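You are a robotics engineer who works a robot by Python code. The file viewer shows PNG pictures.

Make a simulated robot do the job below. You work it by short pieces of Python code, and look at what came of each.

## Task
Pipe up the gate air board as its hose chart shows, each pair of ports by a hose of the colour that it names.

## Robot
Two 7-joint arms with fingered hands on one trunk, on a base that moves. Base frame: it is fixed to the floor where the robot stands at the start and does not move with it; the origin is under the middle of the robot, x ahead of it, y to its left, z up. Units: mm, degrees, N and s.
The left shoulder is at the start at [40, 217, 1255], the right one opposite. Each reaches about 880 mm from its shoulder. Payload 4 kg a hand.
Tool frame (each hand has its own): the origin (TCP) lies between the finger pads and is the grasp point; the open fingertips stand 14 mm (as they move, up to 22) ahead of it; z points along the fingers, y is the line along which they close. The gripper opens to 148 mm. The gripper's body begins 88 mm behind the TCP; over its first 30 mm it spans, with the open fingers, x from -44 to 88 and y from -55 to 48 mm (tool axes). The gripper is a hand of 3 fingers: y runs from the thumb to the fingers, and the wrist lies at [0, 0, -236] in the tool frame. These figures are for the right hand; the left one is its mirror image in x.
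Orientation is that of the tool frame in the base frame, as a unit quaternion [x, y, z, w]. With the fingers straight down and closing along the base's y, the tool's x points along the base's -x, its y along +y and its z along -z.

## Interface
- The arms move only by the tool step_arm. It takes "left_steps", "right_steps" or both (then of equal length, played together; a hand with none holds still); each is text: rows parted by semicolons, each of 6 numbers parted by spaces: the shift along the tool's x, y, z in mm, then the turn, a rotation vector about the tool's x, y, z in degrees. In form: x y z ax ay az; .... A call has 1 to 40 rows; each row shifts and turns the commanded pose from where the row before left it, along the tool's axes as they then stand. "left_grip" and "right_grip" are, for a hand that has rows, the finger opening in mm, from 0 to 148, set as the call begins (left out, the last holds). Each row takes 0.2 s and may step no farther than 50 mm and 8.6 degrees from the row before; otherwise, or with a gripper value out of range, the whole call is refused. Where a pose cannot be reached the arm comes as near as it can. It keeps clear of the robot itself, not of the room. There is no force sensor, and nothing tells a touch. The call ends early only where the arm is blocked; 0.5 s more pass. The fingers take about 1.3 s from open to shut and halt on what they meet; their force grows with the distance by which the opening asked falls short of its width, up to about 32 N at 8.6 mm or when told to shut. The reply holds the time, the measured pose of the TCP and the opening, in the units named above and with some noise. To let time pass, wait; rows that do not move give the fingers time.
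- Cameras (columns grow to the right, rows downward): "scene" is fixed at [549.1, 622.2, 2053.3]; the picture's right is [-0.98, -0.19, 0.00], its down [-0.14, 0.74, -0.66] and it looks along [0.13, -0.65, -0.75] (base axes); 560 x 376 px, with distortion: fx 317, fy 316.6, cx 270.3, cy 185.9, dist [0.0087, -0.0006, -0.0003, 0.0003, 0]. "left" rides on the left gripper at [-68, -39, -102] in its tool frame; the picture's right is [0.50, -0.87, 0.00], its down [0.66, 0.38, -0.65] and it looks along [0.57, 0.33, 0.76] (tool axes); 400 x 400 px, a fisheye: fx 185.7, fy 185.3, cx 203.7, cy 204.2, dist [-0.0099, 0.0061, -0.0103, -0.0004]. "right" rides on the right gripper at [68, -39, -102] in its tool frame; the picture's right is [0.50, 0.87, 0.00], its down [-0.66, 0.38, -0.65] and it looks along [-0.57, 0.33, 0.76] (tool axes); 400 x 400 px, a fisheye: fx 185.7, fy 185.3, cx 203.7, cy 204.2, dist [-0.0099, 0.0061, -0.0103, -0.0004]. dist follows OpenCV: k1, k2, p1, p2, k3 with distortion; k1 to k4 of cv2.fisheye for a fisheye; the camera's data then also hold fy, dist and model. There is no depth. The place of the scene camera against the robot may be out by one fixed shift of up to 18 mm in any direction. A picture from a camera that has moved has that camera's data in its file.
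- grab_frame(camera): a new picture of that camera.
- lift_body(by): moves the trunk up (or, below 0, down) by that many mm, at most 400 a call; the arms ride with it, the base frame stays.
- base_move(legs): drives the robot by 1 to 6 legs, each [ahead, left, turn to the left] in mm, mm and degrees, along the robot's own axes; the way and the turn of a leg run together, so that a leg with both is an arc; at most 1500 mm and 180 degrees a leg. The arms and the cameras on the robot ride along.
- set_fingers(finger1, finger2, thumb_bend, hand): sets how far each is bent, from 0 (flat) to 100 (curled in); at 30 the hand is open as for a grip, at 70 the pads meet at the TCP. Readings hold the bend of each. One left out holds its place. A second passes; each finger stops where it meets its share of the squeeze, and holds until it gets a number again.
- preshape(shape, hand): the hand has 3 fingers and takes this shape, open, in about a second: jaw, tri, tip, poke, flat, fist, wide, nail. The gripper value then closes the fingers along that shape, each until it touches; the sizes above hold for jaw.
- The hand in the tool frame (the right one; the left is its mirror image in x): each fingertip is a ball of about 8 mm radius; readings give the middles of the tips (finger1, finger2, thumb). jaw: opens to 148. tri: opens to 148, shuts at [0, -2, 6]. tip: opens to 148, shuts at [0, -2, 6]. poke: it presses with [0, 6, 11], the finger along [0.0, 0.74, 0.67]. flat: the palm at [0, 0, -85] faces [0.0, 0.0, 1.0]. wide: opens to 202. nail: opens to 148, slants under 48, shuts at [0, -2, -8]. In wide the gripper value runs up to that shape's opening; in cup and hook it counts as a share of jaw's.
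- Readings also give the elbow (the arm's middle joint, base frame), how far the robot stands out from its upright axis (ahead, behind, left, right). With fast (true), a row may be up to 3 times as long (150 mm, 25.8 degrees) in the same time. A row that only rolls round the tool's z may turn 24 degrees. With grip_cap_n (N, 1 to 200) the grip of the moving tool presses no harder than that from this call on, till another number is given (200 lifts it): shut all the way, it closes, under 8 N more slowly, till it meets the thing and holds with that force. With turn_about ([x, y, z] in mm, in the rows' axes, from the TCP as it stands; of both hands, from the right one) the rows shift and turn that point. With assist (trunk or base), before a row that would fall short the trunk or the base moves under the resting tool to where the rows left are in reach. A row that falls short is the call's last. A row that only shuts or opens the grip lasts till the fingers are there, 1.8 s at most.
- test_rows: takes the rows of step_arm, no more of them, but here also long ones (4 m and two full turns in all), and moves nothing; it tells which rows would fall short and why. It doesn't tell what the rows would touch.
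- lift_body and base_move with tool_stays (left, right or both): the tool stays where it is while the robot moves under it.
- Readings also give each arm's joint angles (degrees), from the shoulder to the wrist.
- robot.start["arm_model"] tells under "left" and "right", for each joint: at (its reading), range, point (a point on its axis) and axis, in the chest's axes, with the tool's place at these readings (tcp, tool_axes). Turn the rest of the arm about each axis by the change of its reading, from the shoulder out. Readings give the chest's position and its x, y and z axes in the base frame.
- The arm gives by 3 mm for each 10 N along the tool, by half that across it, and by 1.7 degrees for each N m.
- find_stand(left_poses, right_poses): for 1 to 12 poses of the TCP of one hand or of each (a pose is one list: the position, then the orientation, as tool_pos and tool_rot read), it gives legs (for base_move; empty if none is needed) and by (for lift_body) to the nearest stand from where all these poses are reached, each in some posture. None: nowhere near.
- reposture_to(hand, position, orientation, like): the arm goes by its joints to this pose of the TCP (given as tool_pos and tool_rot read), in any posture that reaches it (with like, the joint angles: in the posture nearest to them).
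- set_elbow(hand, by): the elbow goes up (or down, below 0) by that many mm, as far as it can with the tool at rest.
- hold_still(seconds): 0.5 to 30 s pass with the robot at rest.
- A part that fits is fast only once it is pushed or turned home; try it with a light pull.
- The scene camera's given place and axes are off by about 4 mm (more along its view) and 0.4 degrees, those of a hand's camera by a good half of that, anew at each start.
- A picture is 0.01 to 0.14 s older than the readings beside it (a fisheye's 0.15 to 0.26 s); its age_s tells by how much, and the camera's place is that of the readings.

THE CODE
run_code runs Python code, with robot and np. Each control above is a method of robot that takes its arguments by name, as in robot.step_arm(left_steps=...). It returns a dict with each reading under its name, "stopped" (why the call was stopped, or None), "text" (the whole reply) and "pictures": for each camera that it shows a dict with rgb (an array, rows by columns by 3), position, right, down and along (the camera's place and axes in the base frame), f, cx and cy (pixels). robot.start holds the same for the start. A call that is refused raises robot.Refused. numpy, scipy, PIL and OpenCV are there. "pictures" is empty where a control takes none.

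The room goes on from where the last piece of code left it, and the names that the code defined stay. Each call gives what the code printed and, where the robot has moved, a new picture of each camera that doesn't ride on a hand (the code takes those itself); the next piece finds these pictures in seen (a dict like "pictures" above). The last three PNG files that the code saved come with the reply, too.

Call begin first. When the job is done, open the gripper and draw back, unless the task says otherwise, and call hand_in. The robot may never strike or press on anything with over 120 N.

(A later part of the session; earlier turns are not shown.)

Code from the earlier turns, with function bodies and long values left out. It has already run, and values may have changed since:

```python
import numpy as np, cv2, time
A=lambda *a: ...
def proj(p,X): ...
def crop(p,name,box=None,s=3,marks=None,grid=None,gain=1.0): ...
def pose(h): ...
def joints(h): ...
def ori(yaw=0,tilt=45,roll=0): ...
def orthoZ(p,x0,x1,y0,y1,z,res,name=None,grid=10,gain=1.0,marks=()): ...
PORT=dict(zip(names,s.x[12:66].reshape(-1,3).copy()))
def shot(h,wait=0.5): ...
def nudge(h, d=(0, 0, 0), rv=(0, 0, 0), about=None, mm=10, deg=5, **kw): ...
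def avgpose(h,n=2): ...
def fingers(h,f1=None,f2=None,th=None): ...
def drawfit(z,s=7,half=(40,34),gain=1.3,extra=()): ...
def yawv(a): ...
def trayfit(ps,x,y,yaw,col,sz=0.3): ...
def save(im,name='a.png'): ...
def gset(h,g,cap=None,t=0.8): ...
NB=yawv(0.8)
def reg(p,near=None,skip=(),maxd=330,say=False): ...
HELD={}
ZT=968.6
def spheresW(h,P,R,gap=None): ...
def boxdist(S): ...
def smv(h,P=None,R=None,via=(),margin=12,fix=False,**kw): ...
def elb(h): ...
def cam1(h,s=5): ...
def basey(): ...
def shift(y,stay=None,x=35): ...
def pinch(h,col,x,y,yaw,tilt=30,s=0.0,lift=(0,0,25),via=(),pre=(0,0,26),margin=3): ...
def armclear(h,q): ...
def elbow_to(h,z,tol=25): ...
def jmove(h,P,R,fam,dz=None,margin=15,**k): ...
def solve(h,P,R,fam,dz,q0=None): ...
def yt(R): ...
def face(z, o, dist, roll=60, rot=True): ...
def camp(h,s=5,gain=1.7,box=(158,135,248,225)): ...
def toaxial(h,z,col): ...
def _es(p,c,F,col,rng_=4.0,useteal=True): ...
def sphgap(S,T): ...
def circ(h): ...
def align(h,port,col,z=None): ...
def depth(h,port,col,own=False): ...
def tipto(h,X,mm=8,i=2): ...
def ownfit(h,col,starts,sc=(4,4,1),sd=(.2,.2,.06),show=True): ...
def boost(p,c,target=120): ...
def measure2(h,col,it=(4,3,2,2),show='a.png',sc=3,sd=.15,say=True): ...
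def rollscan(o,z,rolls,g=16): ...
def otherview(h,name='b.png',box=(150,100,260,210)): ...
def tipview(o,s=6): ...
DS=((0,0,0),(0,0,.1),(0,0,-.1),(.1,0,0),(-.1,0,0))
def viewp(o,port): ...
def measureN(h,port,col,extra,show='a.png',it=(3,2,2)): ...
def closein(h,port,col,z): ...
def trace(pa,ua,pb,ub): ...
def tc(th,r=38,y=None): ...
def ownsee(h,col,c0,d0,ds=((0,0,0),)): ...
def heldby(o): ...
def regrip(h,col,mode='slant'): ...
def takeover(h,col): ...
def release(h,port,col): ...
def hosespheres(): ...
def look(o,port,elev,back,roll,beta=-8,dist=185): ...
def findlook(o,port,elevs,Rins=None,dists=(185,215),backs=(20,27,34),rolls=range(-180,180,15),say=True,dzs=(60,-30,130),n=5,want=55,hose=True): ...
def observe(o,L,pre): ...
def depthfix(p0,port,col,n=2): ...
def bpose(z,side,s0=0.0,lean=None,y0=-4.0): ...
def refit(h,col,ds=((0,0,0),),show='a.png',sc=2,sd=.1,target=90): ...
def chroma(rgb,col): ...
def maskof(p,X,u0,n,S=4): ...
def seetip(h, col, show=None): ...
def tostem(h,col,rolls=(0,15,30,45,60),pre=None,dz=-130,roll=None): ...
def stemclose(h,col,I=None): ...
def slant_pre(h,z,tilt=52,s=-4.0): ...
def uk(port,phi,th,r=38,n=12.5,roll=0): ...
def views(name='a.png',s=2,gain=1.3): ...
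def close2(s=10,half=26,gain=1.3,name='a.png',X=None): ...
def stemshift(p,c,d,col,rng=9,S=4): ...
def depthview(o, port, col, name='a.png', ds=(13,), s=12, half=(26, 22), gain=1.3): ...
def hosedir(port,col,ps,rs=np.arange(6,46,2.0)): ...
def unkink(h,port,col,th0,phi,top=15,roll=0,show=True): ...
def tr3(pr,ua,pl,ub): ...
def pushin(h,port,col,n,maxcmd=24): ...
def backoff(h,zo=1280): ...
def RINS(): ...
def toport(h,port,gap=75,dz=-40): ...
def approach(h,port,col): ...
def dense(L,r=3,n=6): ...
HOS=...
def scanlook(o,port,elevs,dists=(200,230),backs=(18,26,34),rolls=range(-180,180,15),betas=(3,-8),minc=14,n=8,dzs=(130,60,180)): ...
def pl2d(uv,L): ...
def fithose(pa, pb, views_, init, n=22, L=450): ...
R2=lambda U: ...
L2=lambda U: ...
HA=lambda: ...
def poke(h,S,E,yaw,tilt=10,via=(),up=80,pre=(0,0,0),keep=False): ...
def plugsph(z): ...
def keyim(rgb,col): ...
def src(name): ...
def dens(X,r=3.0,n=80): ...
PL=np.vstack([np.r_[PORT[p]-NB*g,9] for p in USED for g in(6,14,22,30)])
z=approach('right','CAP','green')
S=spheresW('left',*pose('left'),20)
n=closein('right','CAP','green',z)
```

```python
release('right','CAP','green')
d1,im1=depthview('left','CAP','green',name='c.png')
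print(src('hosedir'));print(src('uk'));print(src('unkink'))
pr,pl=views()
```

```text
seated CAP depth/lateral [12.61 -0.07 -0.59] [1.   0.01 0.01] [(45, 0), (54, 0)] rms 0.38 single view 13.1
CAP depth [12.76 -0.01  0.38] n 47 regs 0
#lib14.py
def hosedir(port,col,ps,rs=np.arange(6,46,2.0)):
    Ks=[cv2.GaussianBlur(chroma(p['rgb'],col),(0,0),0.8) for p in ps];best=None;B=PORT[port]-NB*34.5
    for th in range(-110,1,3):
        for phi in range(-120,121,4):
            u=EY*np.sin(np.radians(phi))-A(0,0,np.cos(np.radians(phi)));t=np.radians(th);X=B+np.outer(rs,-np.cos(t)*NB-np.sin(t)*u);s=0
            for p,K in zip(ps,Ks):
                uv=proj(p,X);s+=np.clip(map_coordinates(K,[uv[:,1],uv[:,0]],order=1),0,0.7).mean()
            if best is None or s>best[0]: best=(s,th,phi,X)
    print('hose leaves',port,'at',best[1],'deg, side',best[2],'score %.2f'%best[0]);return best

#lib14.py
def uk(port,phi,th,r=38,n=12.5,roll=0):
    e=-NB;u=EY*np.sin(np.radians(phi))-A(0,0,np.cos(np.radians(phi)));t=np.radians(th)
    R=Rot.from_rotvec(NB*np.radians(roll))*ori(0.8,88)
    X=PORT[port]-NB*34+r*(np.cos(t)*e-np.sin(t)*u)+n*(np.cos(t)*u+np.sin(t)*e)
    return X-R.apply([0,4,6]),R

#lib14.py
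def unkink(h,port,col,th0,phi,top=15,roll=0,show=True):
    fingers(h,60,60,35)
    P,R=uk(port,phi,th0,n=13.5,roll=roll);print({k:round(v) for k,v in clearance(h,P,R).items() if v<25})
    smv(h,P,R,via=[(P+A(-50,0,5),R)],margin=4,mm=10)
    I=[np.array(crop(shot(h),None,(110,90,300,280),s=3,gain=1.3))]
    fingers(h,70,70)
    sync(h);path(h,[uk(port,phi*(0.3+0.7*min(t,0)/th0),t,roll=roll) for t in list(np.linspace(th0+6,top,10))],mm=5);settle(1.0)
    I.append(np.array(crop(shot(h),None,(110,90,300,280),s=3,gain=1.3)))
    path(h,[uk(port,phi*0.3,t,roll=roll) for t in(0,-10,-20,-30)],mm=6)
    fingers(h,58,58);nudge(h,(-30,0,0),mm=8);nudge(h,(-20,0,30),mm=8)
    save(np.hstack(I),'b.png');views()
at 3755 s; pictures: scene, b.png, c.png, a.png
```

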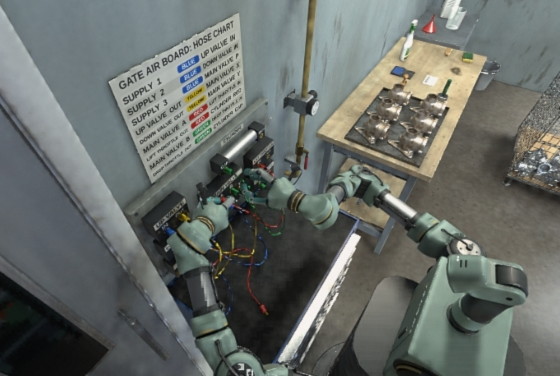

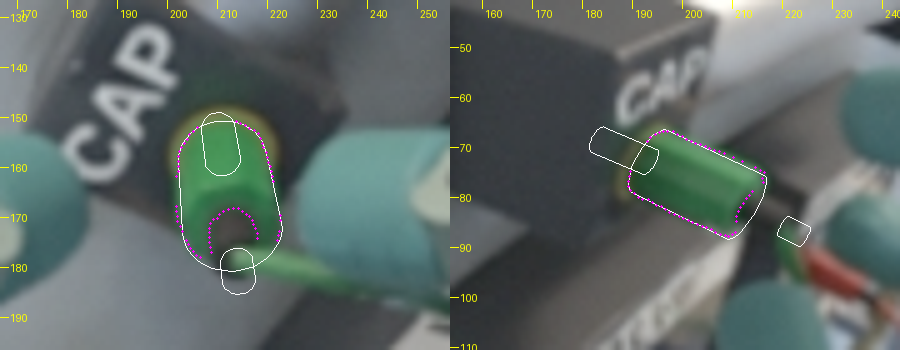

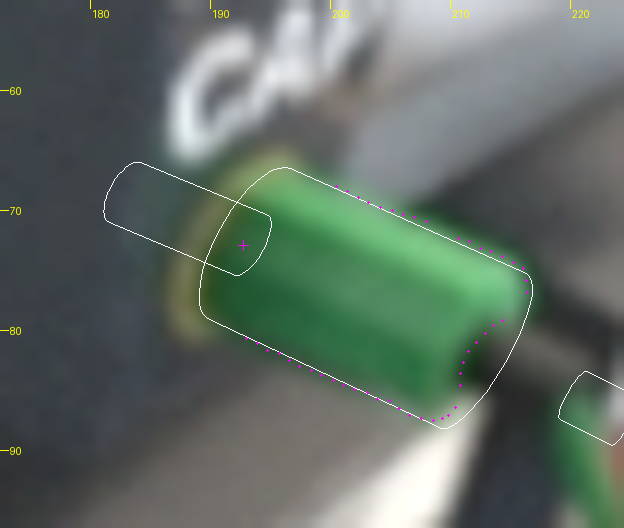

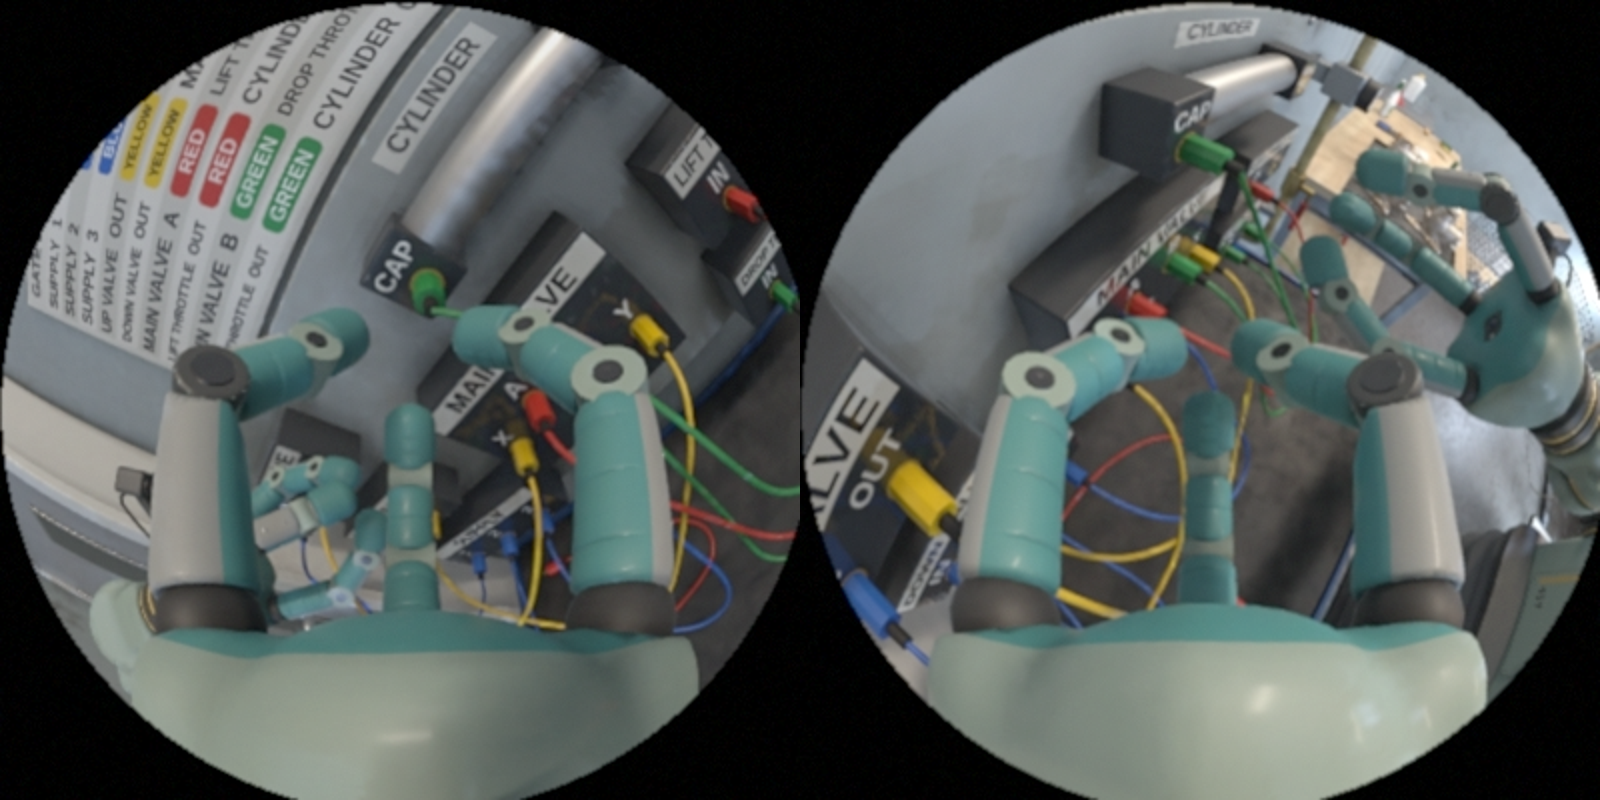

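```python
fingers('right',52,52,50)
pr,pl=shot('right'),shot('left',0)
b=hosedir('CAP','green',[reg(pr),reg(pl)])
I=[]
for p in(pr,pl):
    u=proj(p,PORT['CAP'][None]-NB*45)[0];bx=(int(u[0])-50,int(u[1])-40,int(u[0])+60,int(u[1])+60)
    im=np.array(crop(p,None,bx,s=6,gain=1.3))
    for v in proj(p,b[3]): cv2.circle(im,(int((v[0]-bx[0]+.5)*6),int((v[1]-bx[1]+.5)*6)),2,(255,0,255),-1)
    I.append(im)
save(np.hstack(I))
```

```text
right bend [52.0, 52.0, 50.0] tips [[35.9, 19.8, 6.4], [-35.9, 20.9, 5.8], [0.0, -44.8, 6.1]]
hose leaves CAP at -80 deg, side -28 score 0.56
at 3756 s; pictures: scene, a.png
```

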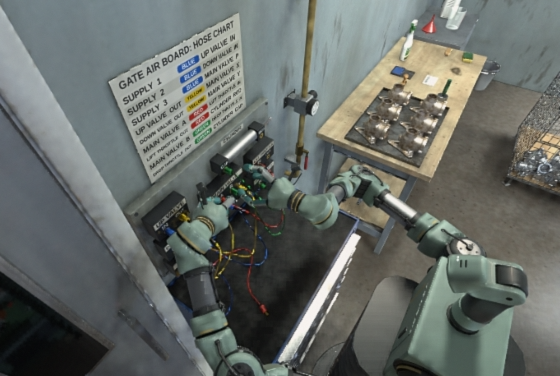

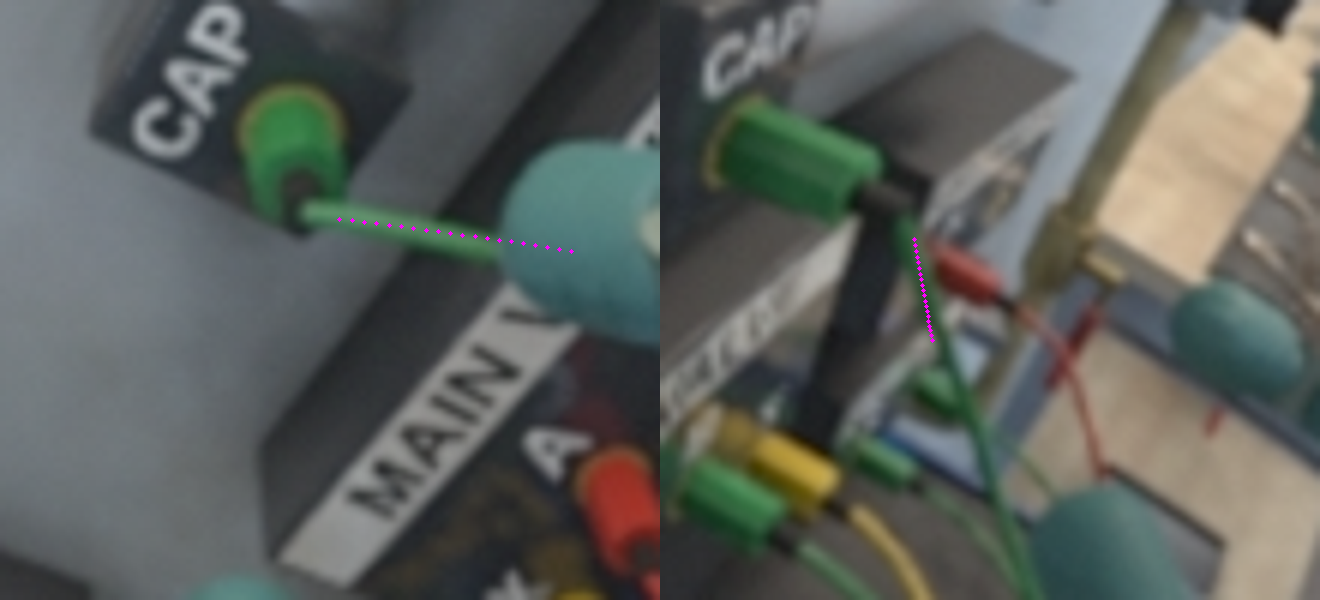

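```python
nudge('left',(-8,20,15),mm=10)
unkink('right','CAP','green',-70,-25,top=15,roll=0)
```

```text
right bend [60.0, 60.0, 37.0] tips [[22.8, 13.0, 5.3], [-22.7, 14.6, 6.5], [-0.6, -74.4, 5.9]]
{'cyl': 24}
right at [ 744.93  282.71 1315.3 ] err [-1.51 -1.79  1.4 ] [-0.04 -0.02 -0.12] gap 75.9 q [ 87.  24. -73. 103.  34. -95. -78.]
right bend [69.0, 69.0, 37.0] tips [[8.0, 4.6, 6.3], [-8.8, 3.7, 5.6], [-0.6, -74.4, 5.9]]
right at [ 709.42  300.95 1346.6 ] err [ 2.84  0.25 -1.62] [ 0.02 -0.07 -0.05] gap 63.8
right at [ 722.98  300.04 1321.  ] err [3.07 2.76 0.13] [-0.04 -0.02 -0.12] gap 63.9
right bend [57.0, 57.0, 37.0] tips [[27.5, 16.4, 5.7], [-27.0, 16.4, 5.4], [-0.6, -74.4, 5.9]]
at 3775 s; pictures: scene, b.png, a.png
```

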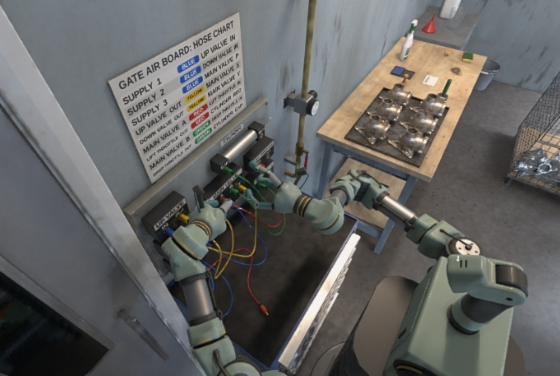

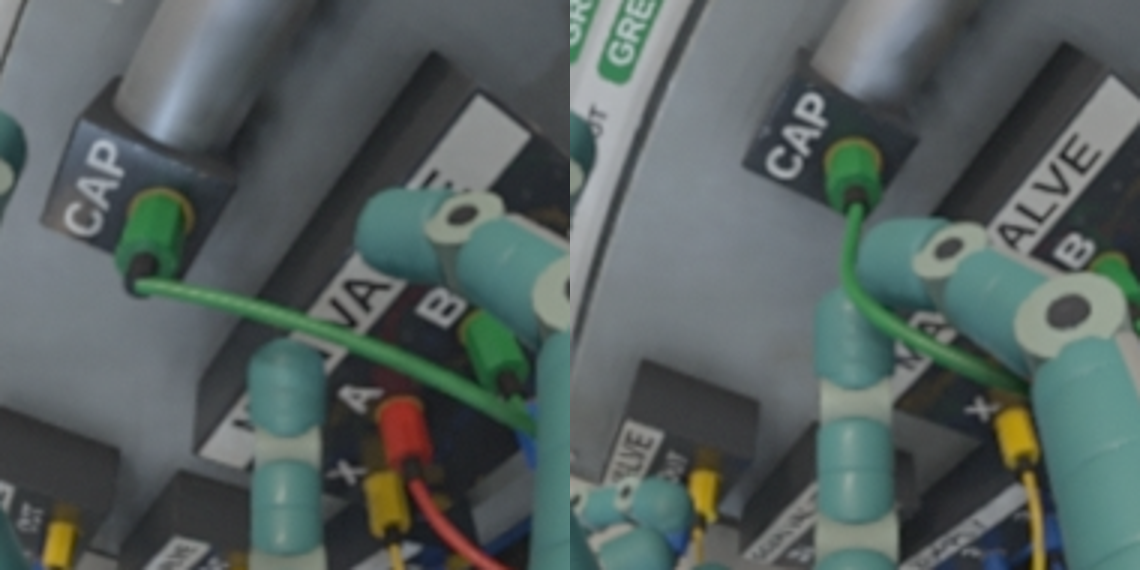

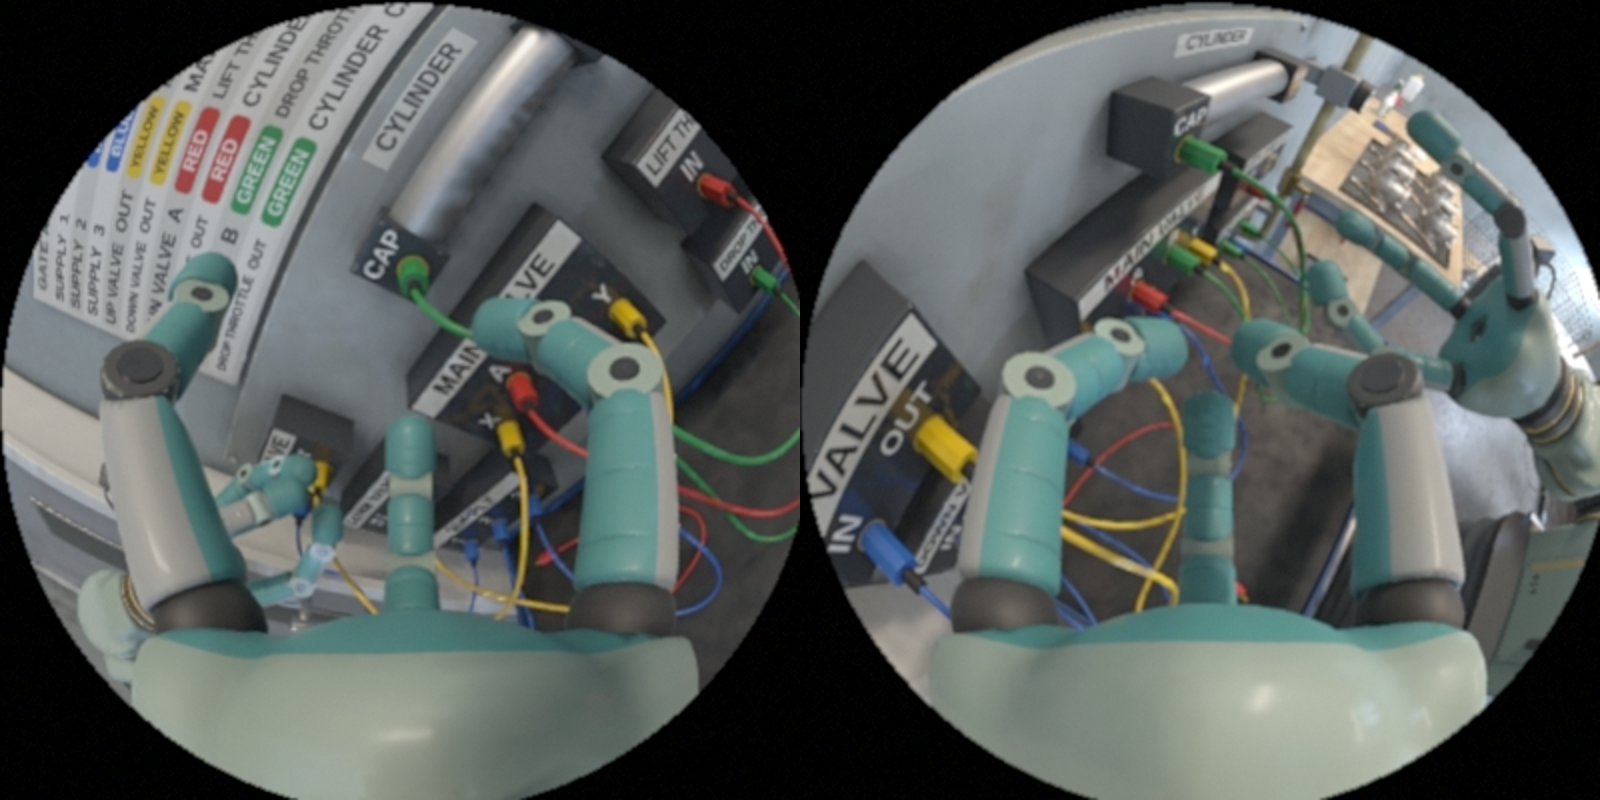

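```python
d1,im1=depthview('left','CAP','green',name='c.png')
backoff('right',zo=1380)
P,R=pose('left');smv('left',A(480,500,1330),ori(-60,62))
smv('right',A(490,60,1290),ori(62,58))
pr,pl=views()
```

```text
CAP depth [12.02  0.04  0.14] n 39 regs 0
left at [ 517.1  526.8 1384.5] err [-2.9   0.69  4.5 ] [-0.04  0.14  0.04] gap 19.5
left at [ 517.1  526.8 1384.5] err [-2.9   0.69  4.5 ] [-0.04  0.14  0.04] gap 19.5 q [112.  59. -73. 103. -74.  74. -82.]
q [  87.   19.  -60.  123.   59. -135.  -66.] -> [  92.   44.  -43.  109. -117.  123.  -36.] box [ 490.  206. 1300.] [ 620.  296. 1373.] hand clr {} arm clr {}
right at [ 490.89  206.4  1301.  ] err [0.89 0.29 1.  ] [ 0.22  0.1  -0.31] gap 40.2 q [ 155.   45. -135.  109.  -52.   63.  -41.]
elbow [ 215.69 -101.13 1495.8 ]
left at [ 481.92  499.02 1330.  ] err [ 1.92 -0.98 -0.  ] [-0.07  0.21  0.12] gap 19.5 q [111.  65. -77. 123. -83.  58. -11.]
right at [ 488.19   58.47 1290.5 ] err [-1.81 -1.53  0.5 ] [-0.24 -0.08 -0.12] gap 40.2 q [ 88.  79. -56. 107. -76.  82. -52.]
at 3795 s; pictures: scene, c.png, a.png
```

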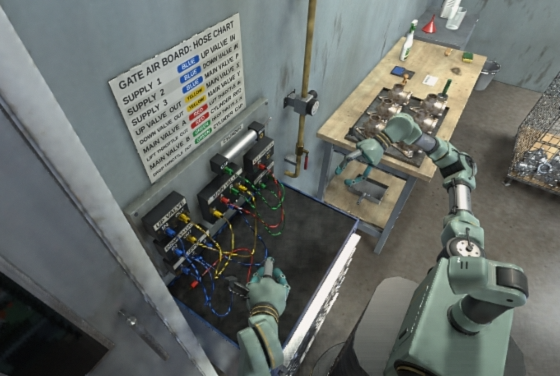

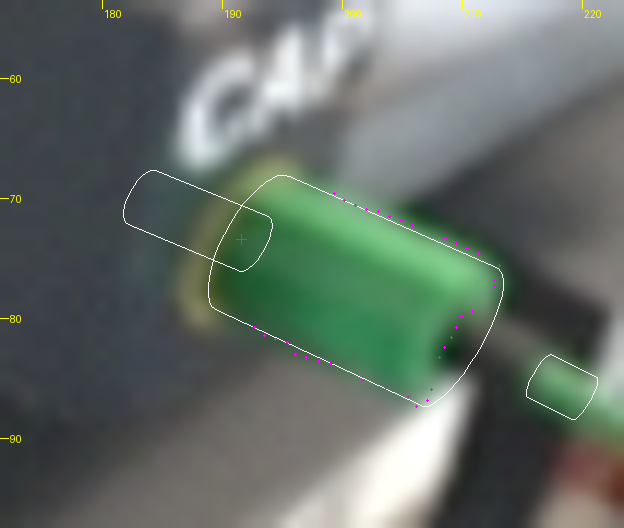

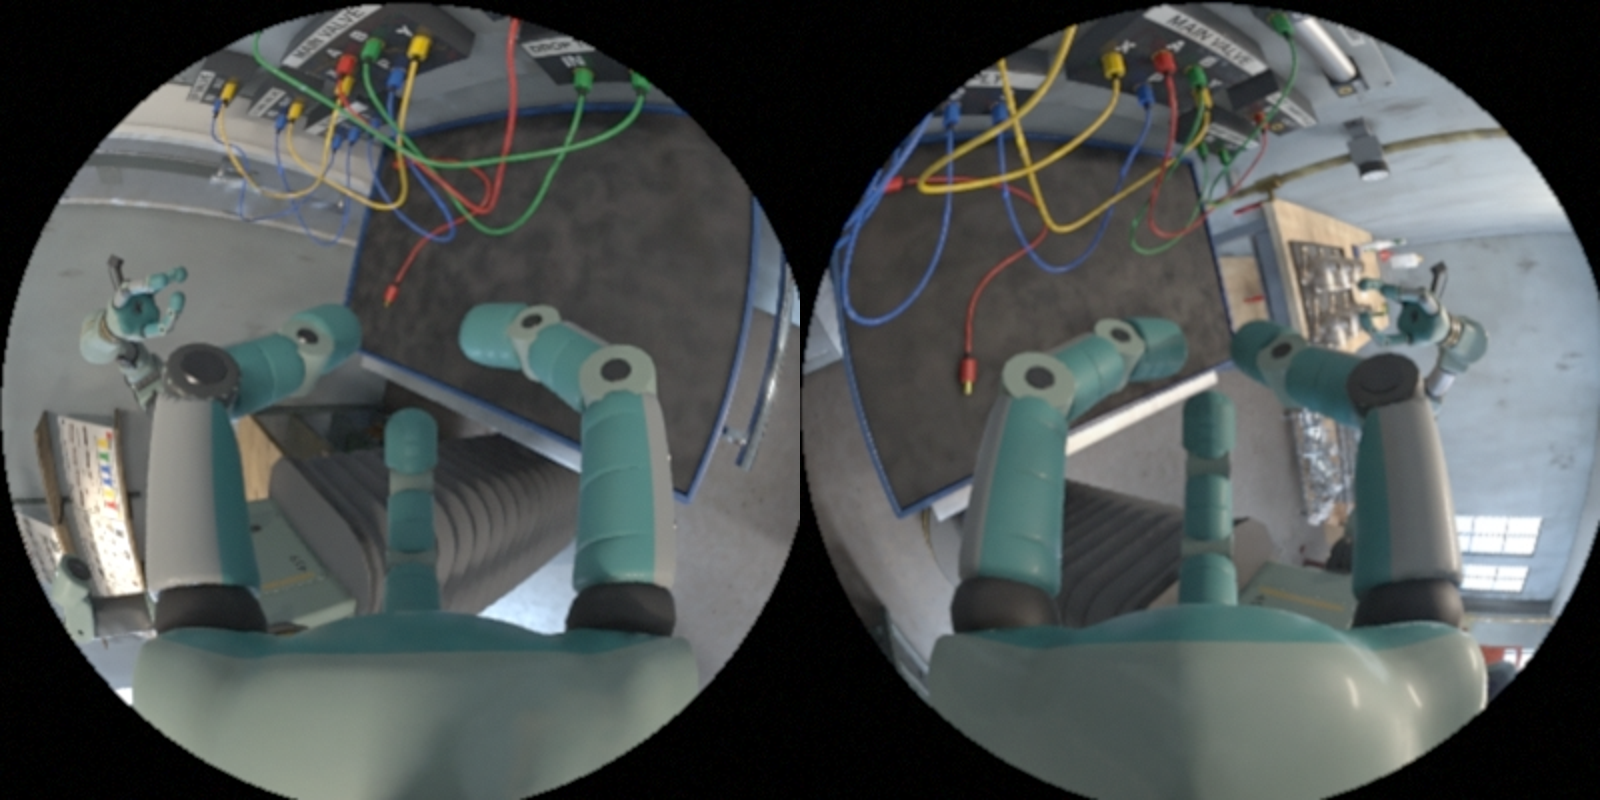

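```python
UR=np.array([(258,35),(258,58),(285,80),(330,105),(380,135),(420,162),(470,165),(530,157),(590,145),(625,125),(641,97)])/2
UL=(np.array([(1290,40),(1292,65),(1275,92),(1245,120),(1225,145),(1208,170),(1200,195)])-A(800,0))/2
X=fithose('CAP','DRO',[(pr,UR),(pl,UL)],[(700,290,1310),(670,220,1200),(670,130,1120),(720,70,1090)])
HOS['C']=dens(X)
I=[]
for p,bx in((pr,(100,0,340,140)),(pl,(120,0,300,140))):
    im=np.array(crop(p,None,bx,s=4,gain=1.3))
    for k in HOS:
        for v in proj(p,HOS[k][::2,:3]): cv2.circle(im,(int((v[0]-bx[0]+.5)*4),int((v[1]-bx[1]+.5)*4)),1,(255,0,255),-1)
    I.append(im)
save(np.hstack(I))
OPT['red']=True;OPT['nohose']=False
zr=trayfit([pr,pl],519,484,168,'red')
save(np.array(orthoZ(pl,400,840,200,620,ZT,0.6,grid=50,gain=1.3)),'b.png')
```

```text
CAP DRO length 472 cost 8.0 [[752, 302, 1346], [712, 294, 1331], [694, 290, 1291], [681, 280, 1248], [668, 266, 1207], [649, 247, 1171], [649, 211, 1145], [662, 172, 1126], [678, 133, 1111], [701, 96, 1100], [736, 69, 1100]]
plug [520.33 480.35 968.75] yaw 162.6 [(13, 5), (18, 10)] rms 0.39
at 3795 s; pictures: a.png, b.png
```

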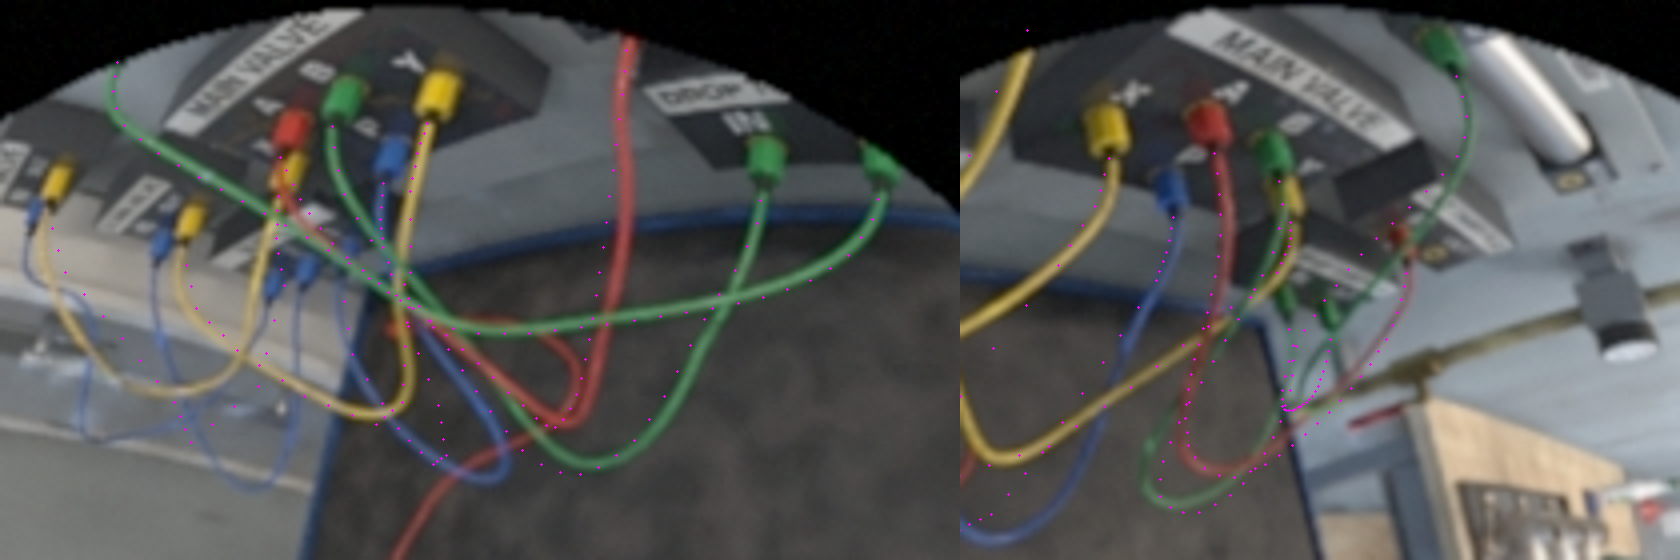

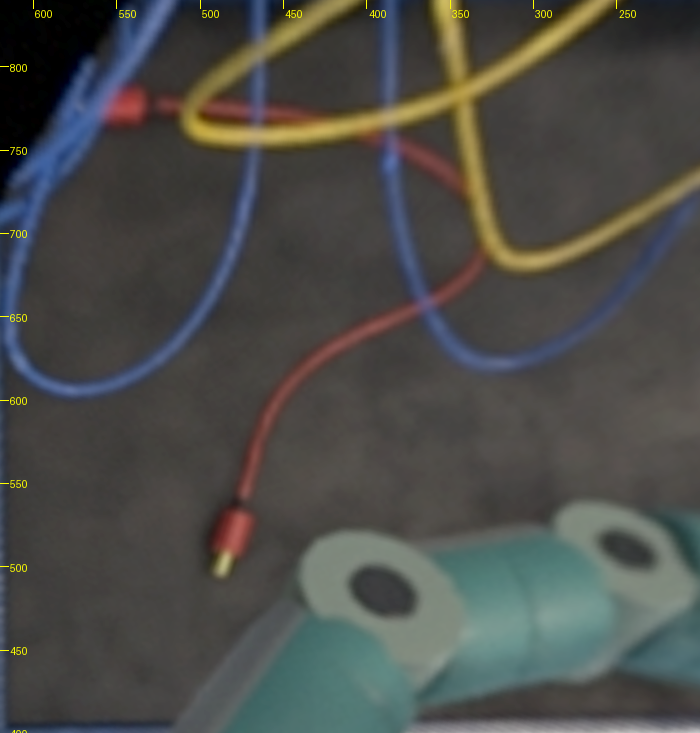

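```python
by=basey();OPT['sbias']=180
for tilt in(35,40):
  P,R=slant_pre('left',zr,tilt,3);print(P,yt(R),R.inv().apply(zr['c']-P))
  S=spheresW('left',P,R,44);print('hose gap %.0f'%sphgap(S,HA()),{k:round(v) for k,v in boxdist(S).items() if v<25})
  for yb in(356,420,480):
    out=[]
    for dz in(-30,60,120):
        q,m,E=solve('left',P-A(0,yb-by,0),R,1,dz,A(110,10,-120,120,-150,110,70))
        if q is not None: out.append((dz,q.round().astype(int).tolist(),round(m)))
    print(yb,out)
P2,R2=slant_pre('left',dict(c=A(478,395,ZT),d=yawv(92)),38,3);S=spheresW('left',P2,R2,44);print(yt(R2),'hose gap %.0f'%sphgap(S,HA()),{k:round(v) for k,v in boxdist(S).items() if v<25})
```

```text
[520.04 480.44 978.72] [-17.  35.  -0.] [0.   5.47 8.34]
hose gap 90 {'tray': -4}
356 [(-30, [85, 41, -103, 131, -163, 86, 57], 1), (60, [104, 34, -128, 131, -161, 69, 81], 3), (120, [115, 24, -144, 131, -164, 58, 101], 0)]
420 [(-30, [86, 30, -104, 127, -165, 91, 62], -1), (60, [103, 23, -125, 127, -159, 74, 85], 5), (120, [113, 14, -139, 127, -159, 61, 104], 5)]
480 [(-30, [86, 19, -103, 122, -165, 95, 64], -1), (60, [102, 13, -122, 122, -156, 76, 87], 8), (120, [112, 5, -135, 122, -154, 62, 106], 10)]
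[519.26 480.68 978.92] [-17.  40.   0.] [-0.    5.69  8.51]
hose gap 98 {'tray': -5}
356 [(-30, [86, 42, -107, 133, -172, 85, 63], -8), (60, [104, 33, -132, 133, -172, 71, 88], -8), (120, [113, 25, -144, 133, -175, 64, 104], -11)]
420 [(-30, [86, 30, -107, 130, -173, 92, 67], -9), (60, [103, 22, -128, 130, -170, 77, 91], -6), (120, [113, 12, -142, 130, -171, 66, 112], -7)]
480 [(-30, [87, 19, -107, 125, -173, 96, 69], -9), (60, [102, 12, -125, 125, -166, 80, 93], -2), (120, [113, 2, -138, 125, -164, 67, 114], 0)]
[-88.  38.   0.] hose gap 61 {'tray': -4, 'rimF': 17}
at 3795 s; pictures: none, as the robot has not moved
```

```python
P,R=pose('left');smv('left',A(470,450,1280),ori(-55,45))
shift(460)
OPT['sbias']=172
gset('left',44,cap=12)
P,R=slant_pre('left',zr,31,3)
jmove('left',P+A(-15,0,80),R,1,70)
print(joints('left').round(),elb('left'))
z=pinch('left','red',520.3,480.4,162.6,tilt=31,s=3,lift=(0,0,20),pre=(0,0,26))
```

```text
left at [ 470.73  452.17 1277.1 ] err [ 0.73  2.17 -2.9 ] [ 0.08 -0.22  0.32] gap 19.5 q [120.  52. -87. 126. -96.  69.   7.]
base [ 39.72 459.16   0.  ] -23.0
q [120.  52. -87. 126. -96.  69.   6.] -> [ 103.   25. -104.  127. -142.   83.   60.] box [ 480.  480. 1059.] [ 505.  543. 1241.] hand clr {} arm clr {}
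left at [ 506.19  479.31 1057.  ] err [ 0.71 -0.5  -1.51] [ 0.08 -0.22 -0.08] gap 42.7 q [ 104.   24. -105.  128. -142.   83.   61.]
elbow [ 411.96  801.52 1331.8 ]
[ 104.   24. -105.  128. -142.   83.   61.] [ 411.96  801.52 1331.8 ]
left at [ 520.52  479.93 1004.9 ] err [0.06 0.06 0.39] [-0.17  0.31  0.3 ] gap 42.7 q [  98.   24. -109.  124. -148.   80.   63.]
plug [522.33 482.08 969.03] yaw 162.4 [(50, 36)] rms 0.57
down [-1.4   1.35  0.44] [-15.6   9.8   6.1  16.6   9.3   5.3  -0.7 -18.8   6.2]
closed [-15.    6.7   5.4  13.3   7.    4.6   0.2 -14.5   5. ] [66.0, 66.0, 66.0]
held [-14.1   5.6   6.   12.3   4.2   5.4   0.2 -17.4   5.2] [-0.31  3.33  7.77] [ 0.14  0.85 -0.51]
at 3823 s; pictures: scene, a.png
```

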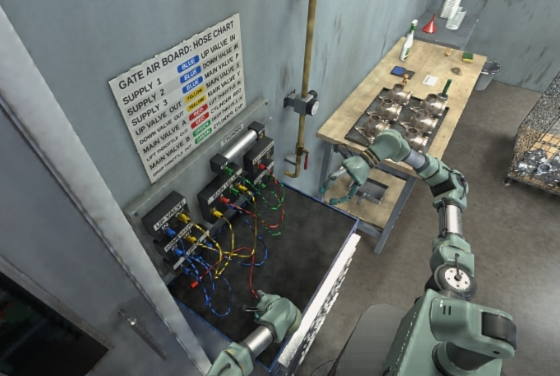

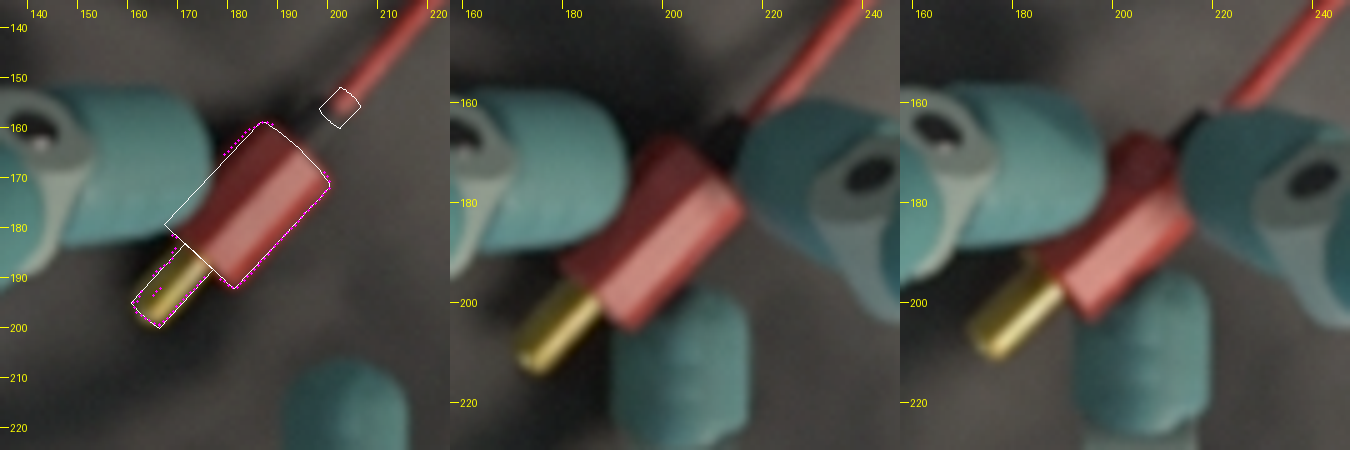

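```python
P,R=pose('left');z0=HELD['z'];zc=z0+16
way=[(A(475,410,zc),ori(-25,31)),(A(455,330,zc),ori(-45,31)),(A(460,345,zc),ori(-75,31))]
print(min(sphgap(spheresW('left',P_,R_,14),HA()) for P_,R_ in way))
smv('left',A(478,400,zc),ori(-98,31),via=way,margin=2,mm=10,deg=4)
I=[cam1('left')]
nudge('left',(0,0,z0+1.0-avgpose('left',2)[0][2]),mm=3)
fingers('left',61,61,62);gset('left',30,t=0.6);nudge('left',(0,0,30),mm=8)
I.append(cam1('left'));gset('left',50,t=0.4);nudge('left',(0,15,90),mm=20)
OPT['sbias']=0
pl=shot('left');zr=trayfit([pl],478,398,90,'red');I.append(drawfit(zr,5,half=(45,45)));save(np.hstack(I))
save(np.array(orthoZ(pl,400,840,150,620,ZT,0.7,grid=50,gain=1.3)),'b.png')
```

```text
87.22025322233344
left at [477.09 400.25 994.9 ] err [-0.91  0.25  1.5 ] [-0.12  0.16 -0.19] gap 12.0 q [  97.   20. -110.  105.  -89.   48.  -35.]
left bend [61.0, 60.0, 62.0] tips [[-24.2, 10.4, 6.5], [24.7, 11.1, 4.9], [0.0, -21.9, 3.9]]
Traceback (most recent call last):
  File "code406", line 8, in <module>
    I.append(cam1('left'));gset('left',50,t=0.4);nudge('left',(0,15,90),mm=20)
                           ~~~~^^^^^^^^^^^^^^^^^
  File "code12", line 2, in settle
    def settle(t=0.5): return upd(robot.hold_still(seconds=t))
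                                  ~~~~~~~~~~~~~~~~^^^^^^^^^^^
Refused: 0.4 is not a number from 0.5 to 30
at 3839 s; pictures: scene
```

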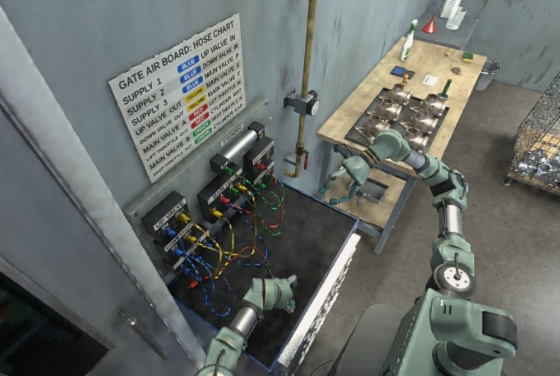

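```python
nudge('left',(0,15,90),mm=20)
OPT['sbias']=0
pl=shot('left');zr=trayfit([pl],478,398,90,'red');I.append(drawfit(zr,5,half=(45,45)));save(np.hstack(I))
save(np.array(orthoZ(pl,400,840,150,620,ZT,0.7,grid=50,gain=1.3)),'b.png')
```

```text
plug [482.35 394.39 968.61] yaw 55.1 [(18, 0)] rms 0.85
at 3841 s; pictures: scene, a.png, b.png
```

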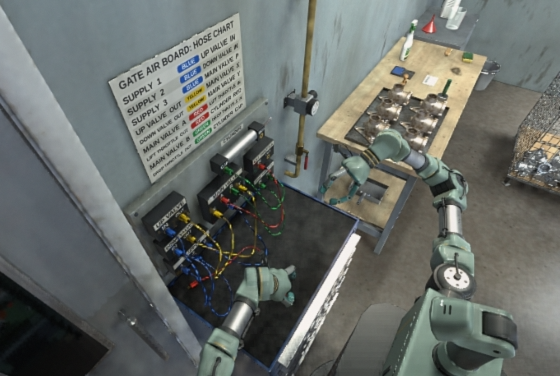

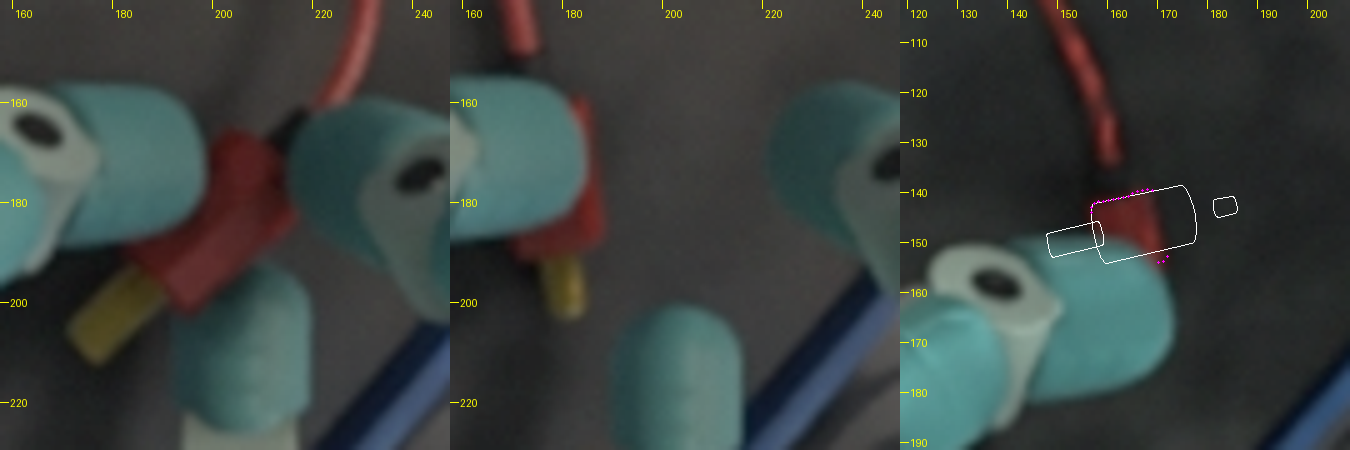

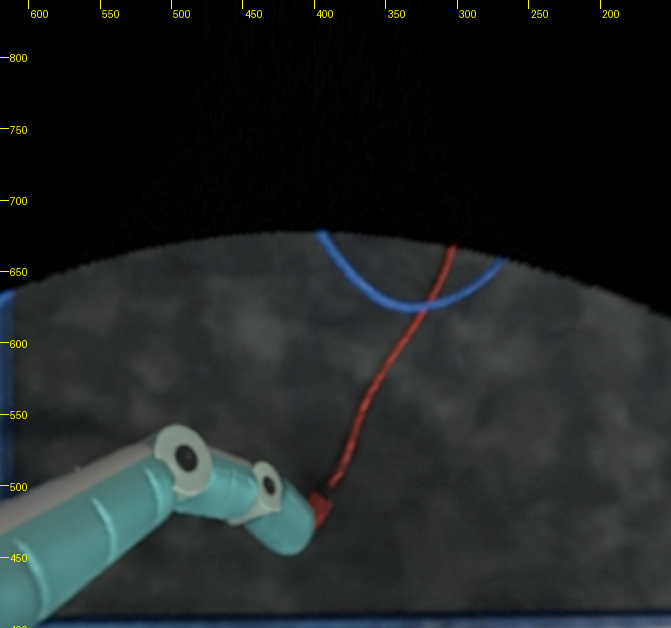

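```python
P,R=pose('left');smv('left',A(480,600,1240),ori(-80,45),via=[(P+A(0,30,60),R)])
gset('right',44,cap=12)
jmove('right',A(490,280,1200),ori(110,35),1,-30)
pr=shot('right');zr=trayfit([pr],482,398,142,'red');save(drawfit(zr,6,half=(50,50),gain=1.3))
for sb in(0,-10):
  for tilt in(32,40):
    OPT['sbias']=sb;P,R=slant_pre('right',zr,tilt,-3);S=spheresW('right',P,R,44)
    print(sb,tilt,yt(R),{k:round(sphgap(S,v)) for k,v in HOS.items()},[(dz,round(solve('right',P,R,1,dz,joints('right'))[1])) for dz in(-130,-30,60)])
OPT['sbias']=0
```

```text
left at [ 481.15  600.16 1237.4 ] err [ 1.15  0.16 -2.6 ] [-0.31 -0.13  0.02] gap 48.5 q [116.  58. -95. 113. -70.  70. -48.]
q [ 86.  79. -52. 107. -77.  84. -51.] -> [  80.   43.  -45.   94. -116.  137. -100.] box [ 490.  182. 1200.] [ 492.  280. 1276.] hand clr {} arm clr {}
right at [ 489.15  281.   1200.4 ] err [-0.85  1.    0.4 ] [ 0.28  0.13 -0.18] gap 44.4 q [ 95.  50. -71.  96. -92. 114. -93.]
elbow [ 336.79  -16.75 1287.8 ]
plug [482.19 402.09 968.61] yaw 145.6 [(31, 10)] rms 0.31
0 32 [146.  32.   0.] {'Y': 39, 'P': 40, 'X': 67, 'B': 46, 'A': 45, 'C': 47} [(-130, 36), (-30, 49), (60, 19)]
0 40 [146.  40.  -0.] {'Y': 9, 'P': 25, 'X': 63, 'B': 11, 'A': 13, 'C': 23} [(-130, 36), (-30, 42), (60, 10)]
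-10 32 [136.  32.   0.] {'Y': 50, 'P': 46, 'X': 69, 'B': 49, 'A': 52, 'C': 46} [(-130, 43), (-30, 50), (60, 20)]
-10 40 [136.  40.   0.] {'Y': 27, 'P': 34, 'X': 66, 'B': 17, 'A': 23, 'C': 19} [(-130, 48), (-30, 46), (60, 12)]
at 3849 s; pictures: scene, a.png
```

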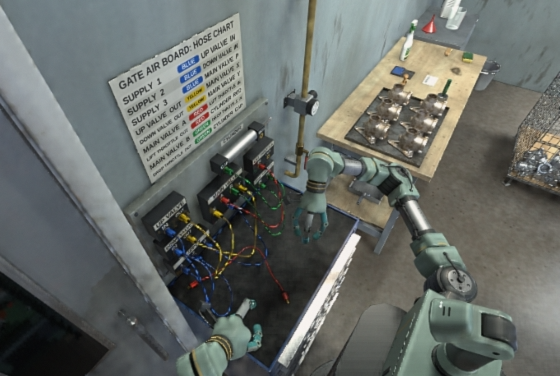

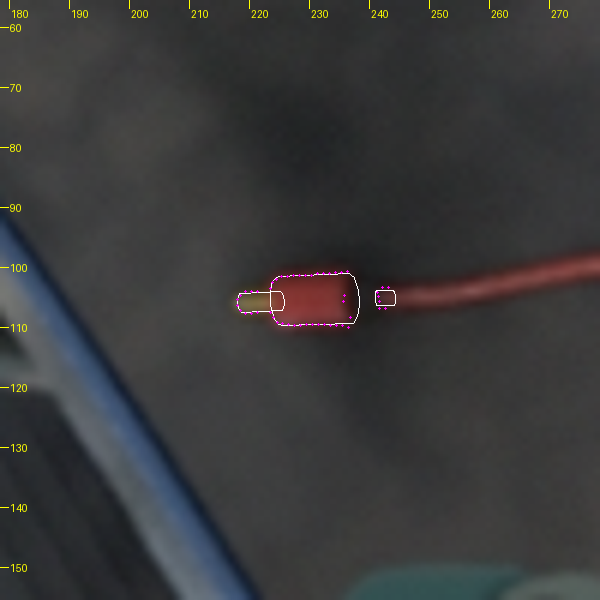

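```python
OPT['sbias']=-10
P,R=slant_pre('right',zr,39,-3)
print([round(sphgap(spheresW('right',P+A(d),R,44),HA())) for d in((-30,0,80),(-10,0,26),(0,0,17),(0,0,0))])
jmove('right',P+A(-30,0,80),R,1,-30);elbow_to('right',1230)
z=pinch('right','red',482.2,402.1,145.6,tilt=39,s=-3,lift=(-8,0,25),pre=(-8,0,26))
OPT['sbias']=0
```

```text
[62, 31, 22, 21]
q [ 95.  50. -71.  96. -92. 114. -93.] -> [  84.   34.  -83.   95.  -88.  100. -106.] box [ 453.  341. 1059.] [ 471.  402. 1130.] hand clr {} arm clr {}
right at [ 452.43  399.87 1057.6 ] err [-0.76 -1.96 -1.28] [-0.23  0.3   0.5 ] gap 44.4 q [  80.   34.  -77.   96.  -93.  105. -106.]
elbow [ 395.34   64.97 1210.1 ]
right at [ 478.64  401.46 1005.  ] err [ 3.43 -0.38  0.12] [ 0.02 -0.13 -0.19] gap 44.4 q [  77.   31.  -80.   89.  -95.  102. -112.]
plug [482.82 402.08 968.82] yaw 144.8 [(52, 28)] rms 0.49
down [ 0.3   0.17 -0.08] [ 15.5   9.3   6.2 -15.4   8.7   5.8   0.1 -18.3   5.4]
closed [ 13.9   5.9   4.5 -14.8   7.5   5.1   1.  -11.8   5.1] [67.0, 66.0, 67.0]
held [ 14.9   4.1   6.  -13.9   4.5   4.5  -0.1 -14.    4.1] [-0.55  6.42  6.62] [-0.17 -0.77  0.62]
at 3873 s; pictures: scene, a.png
```

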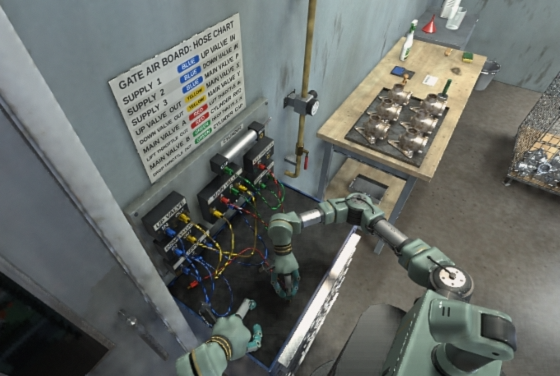

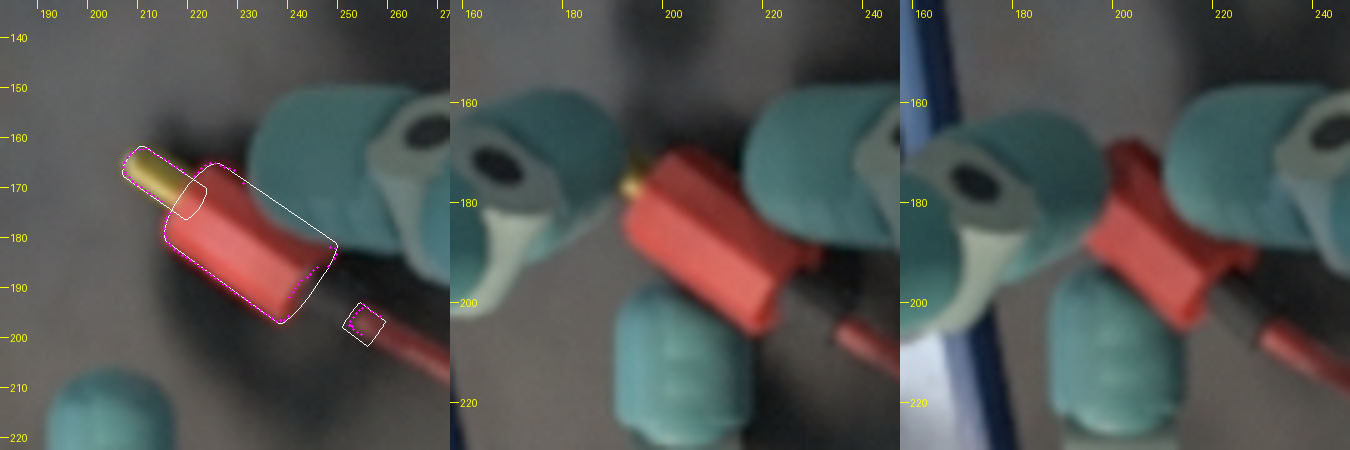

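```python
P,R=pose('right')
smv('right',A(490,400,1130),ori(84,39),via=[(P+A(-5,0,25),R),(A(475,400,1070),ori(110,39))],margin=3,mm=12,deg=4)
shift(340)
smv('right',A(500,290,1135),ori(84,39))
P,R=pose('right');c=P+R.apply(HELD['c']);d=R.apply(HELD['d'])
c,d,z=ownsee('right','red',c,d,DS);save(drawfit(z,5,half=(45,45),gain=1.4),'b.png');print(d)
pr,pl=views()
```

```text
right at [ 488.08  402.05 1129.8 ] err [-1.92  2.05 -0.2 ] [-0.16  0.12  0.11] gap 8.4 q [  80.   44.  -64.  117. -106.   86.  -36.]
base [ 32.82 343.71   0.  ] -22.9
right at [ 498.97  289.04 1134.5 ] err [-1.03 -0.96 -0.5 ] [-0.2  -0.07 -0.1 ] gap 8.4 q [  80.   42.  -64.  114. -106.   86.  -38.]
own view: plug at [-0.26  3.6   7.65] [-0.06 -0.81  0.59] moved [0.6  2.78 0.68] size says 2.7 farther [(30, 0)] rms 0.46
[0.05 1.   0.05]
at 3882 s; pictures: scene, b.png, a.png
```

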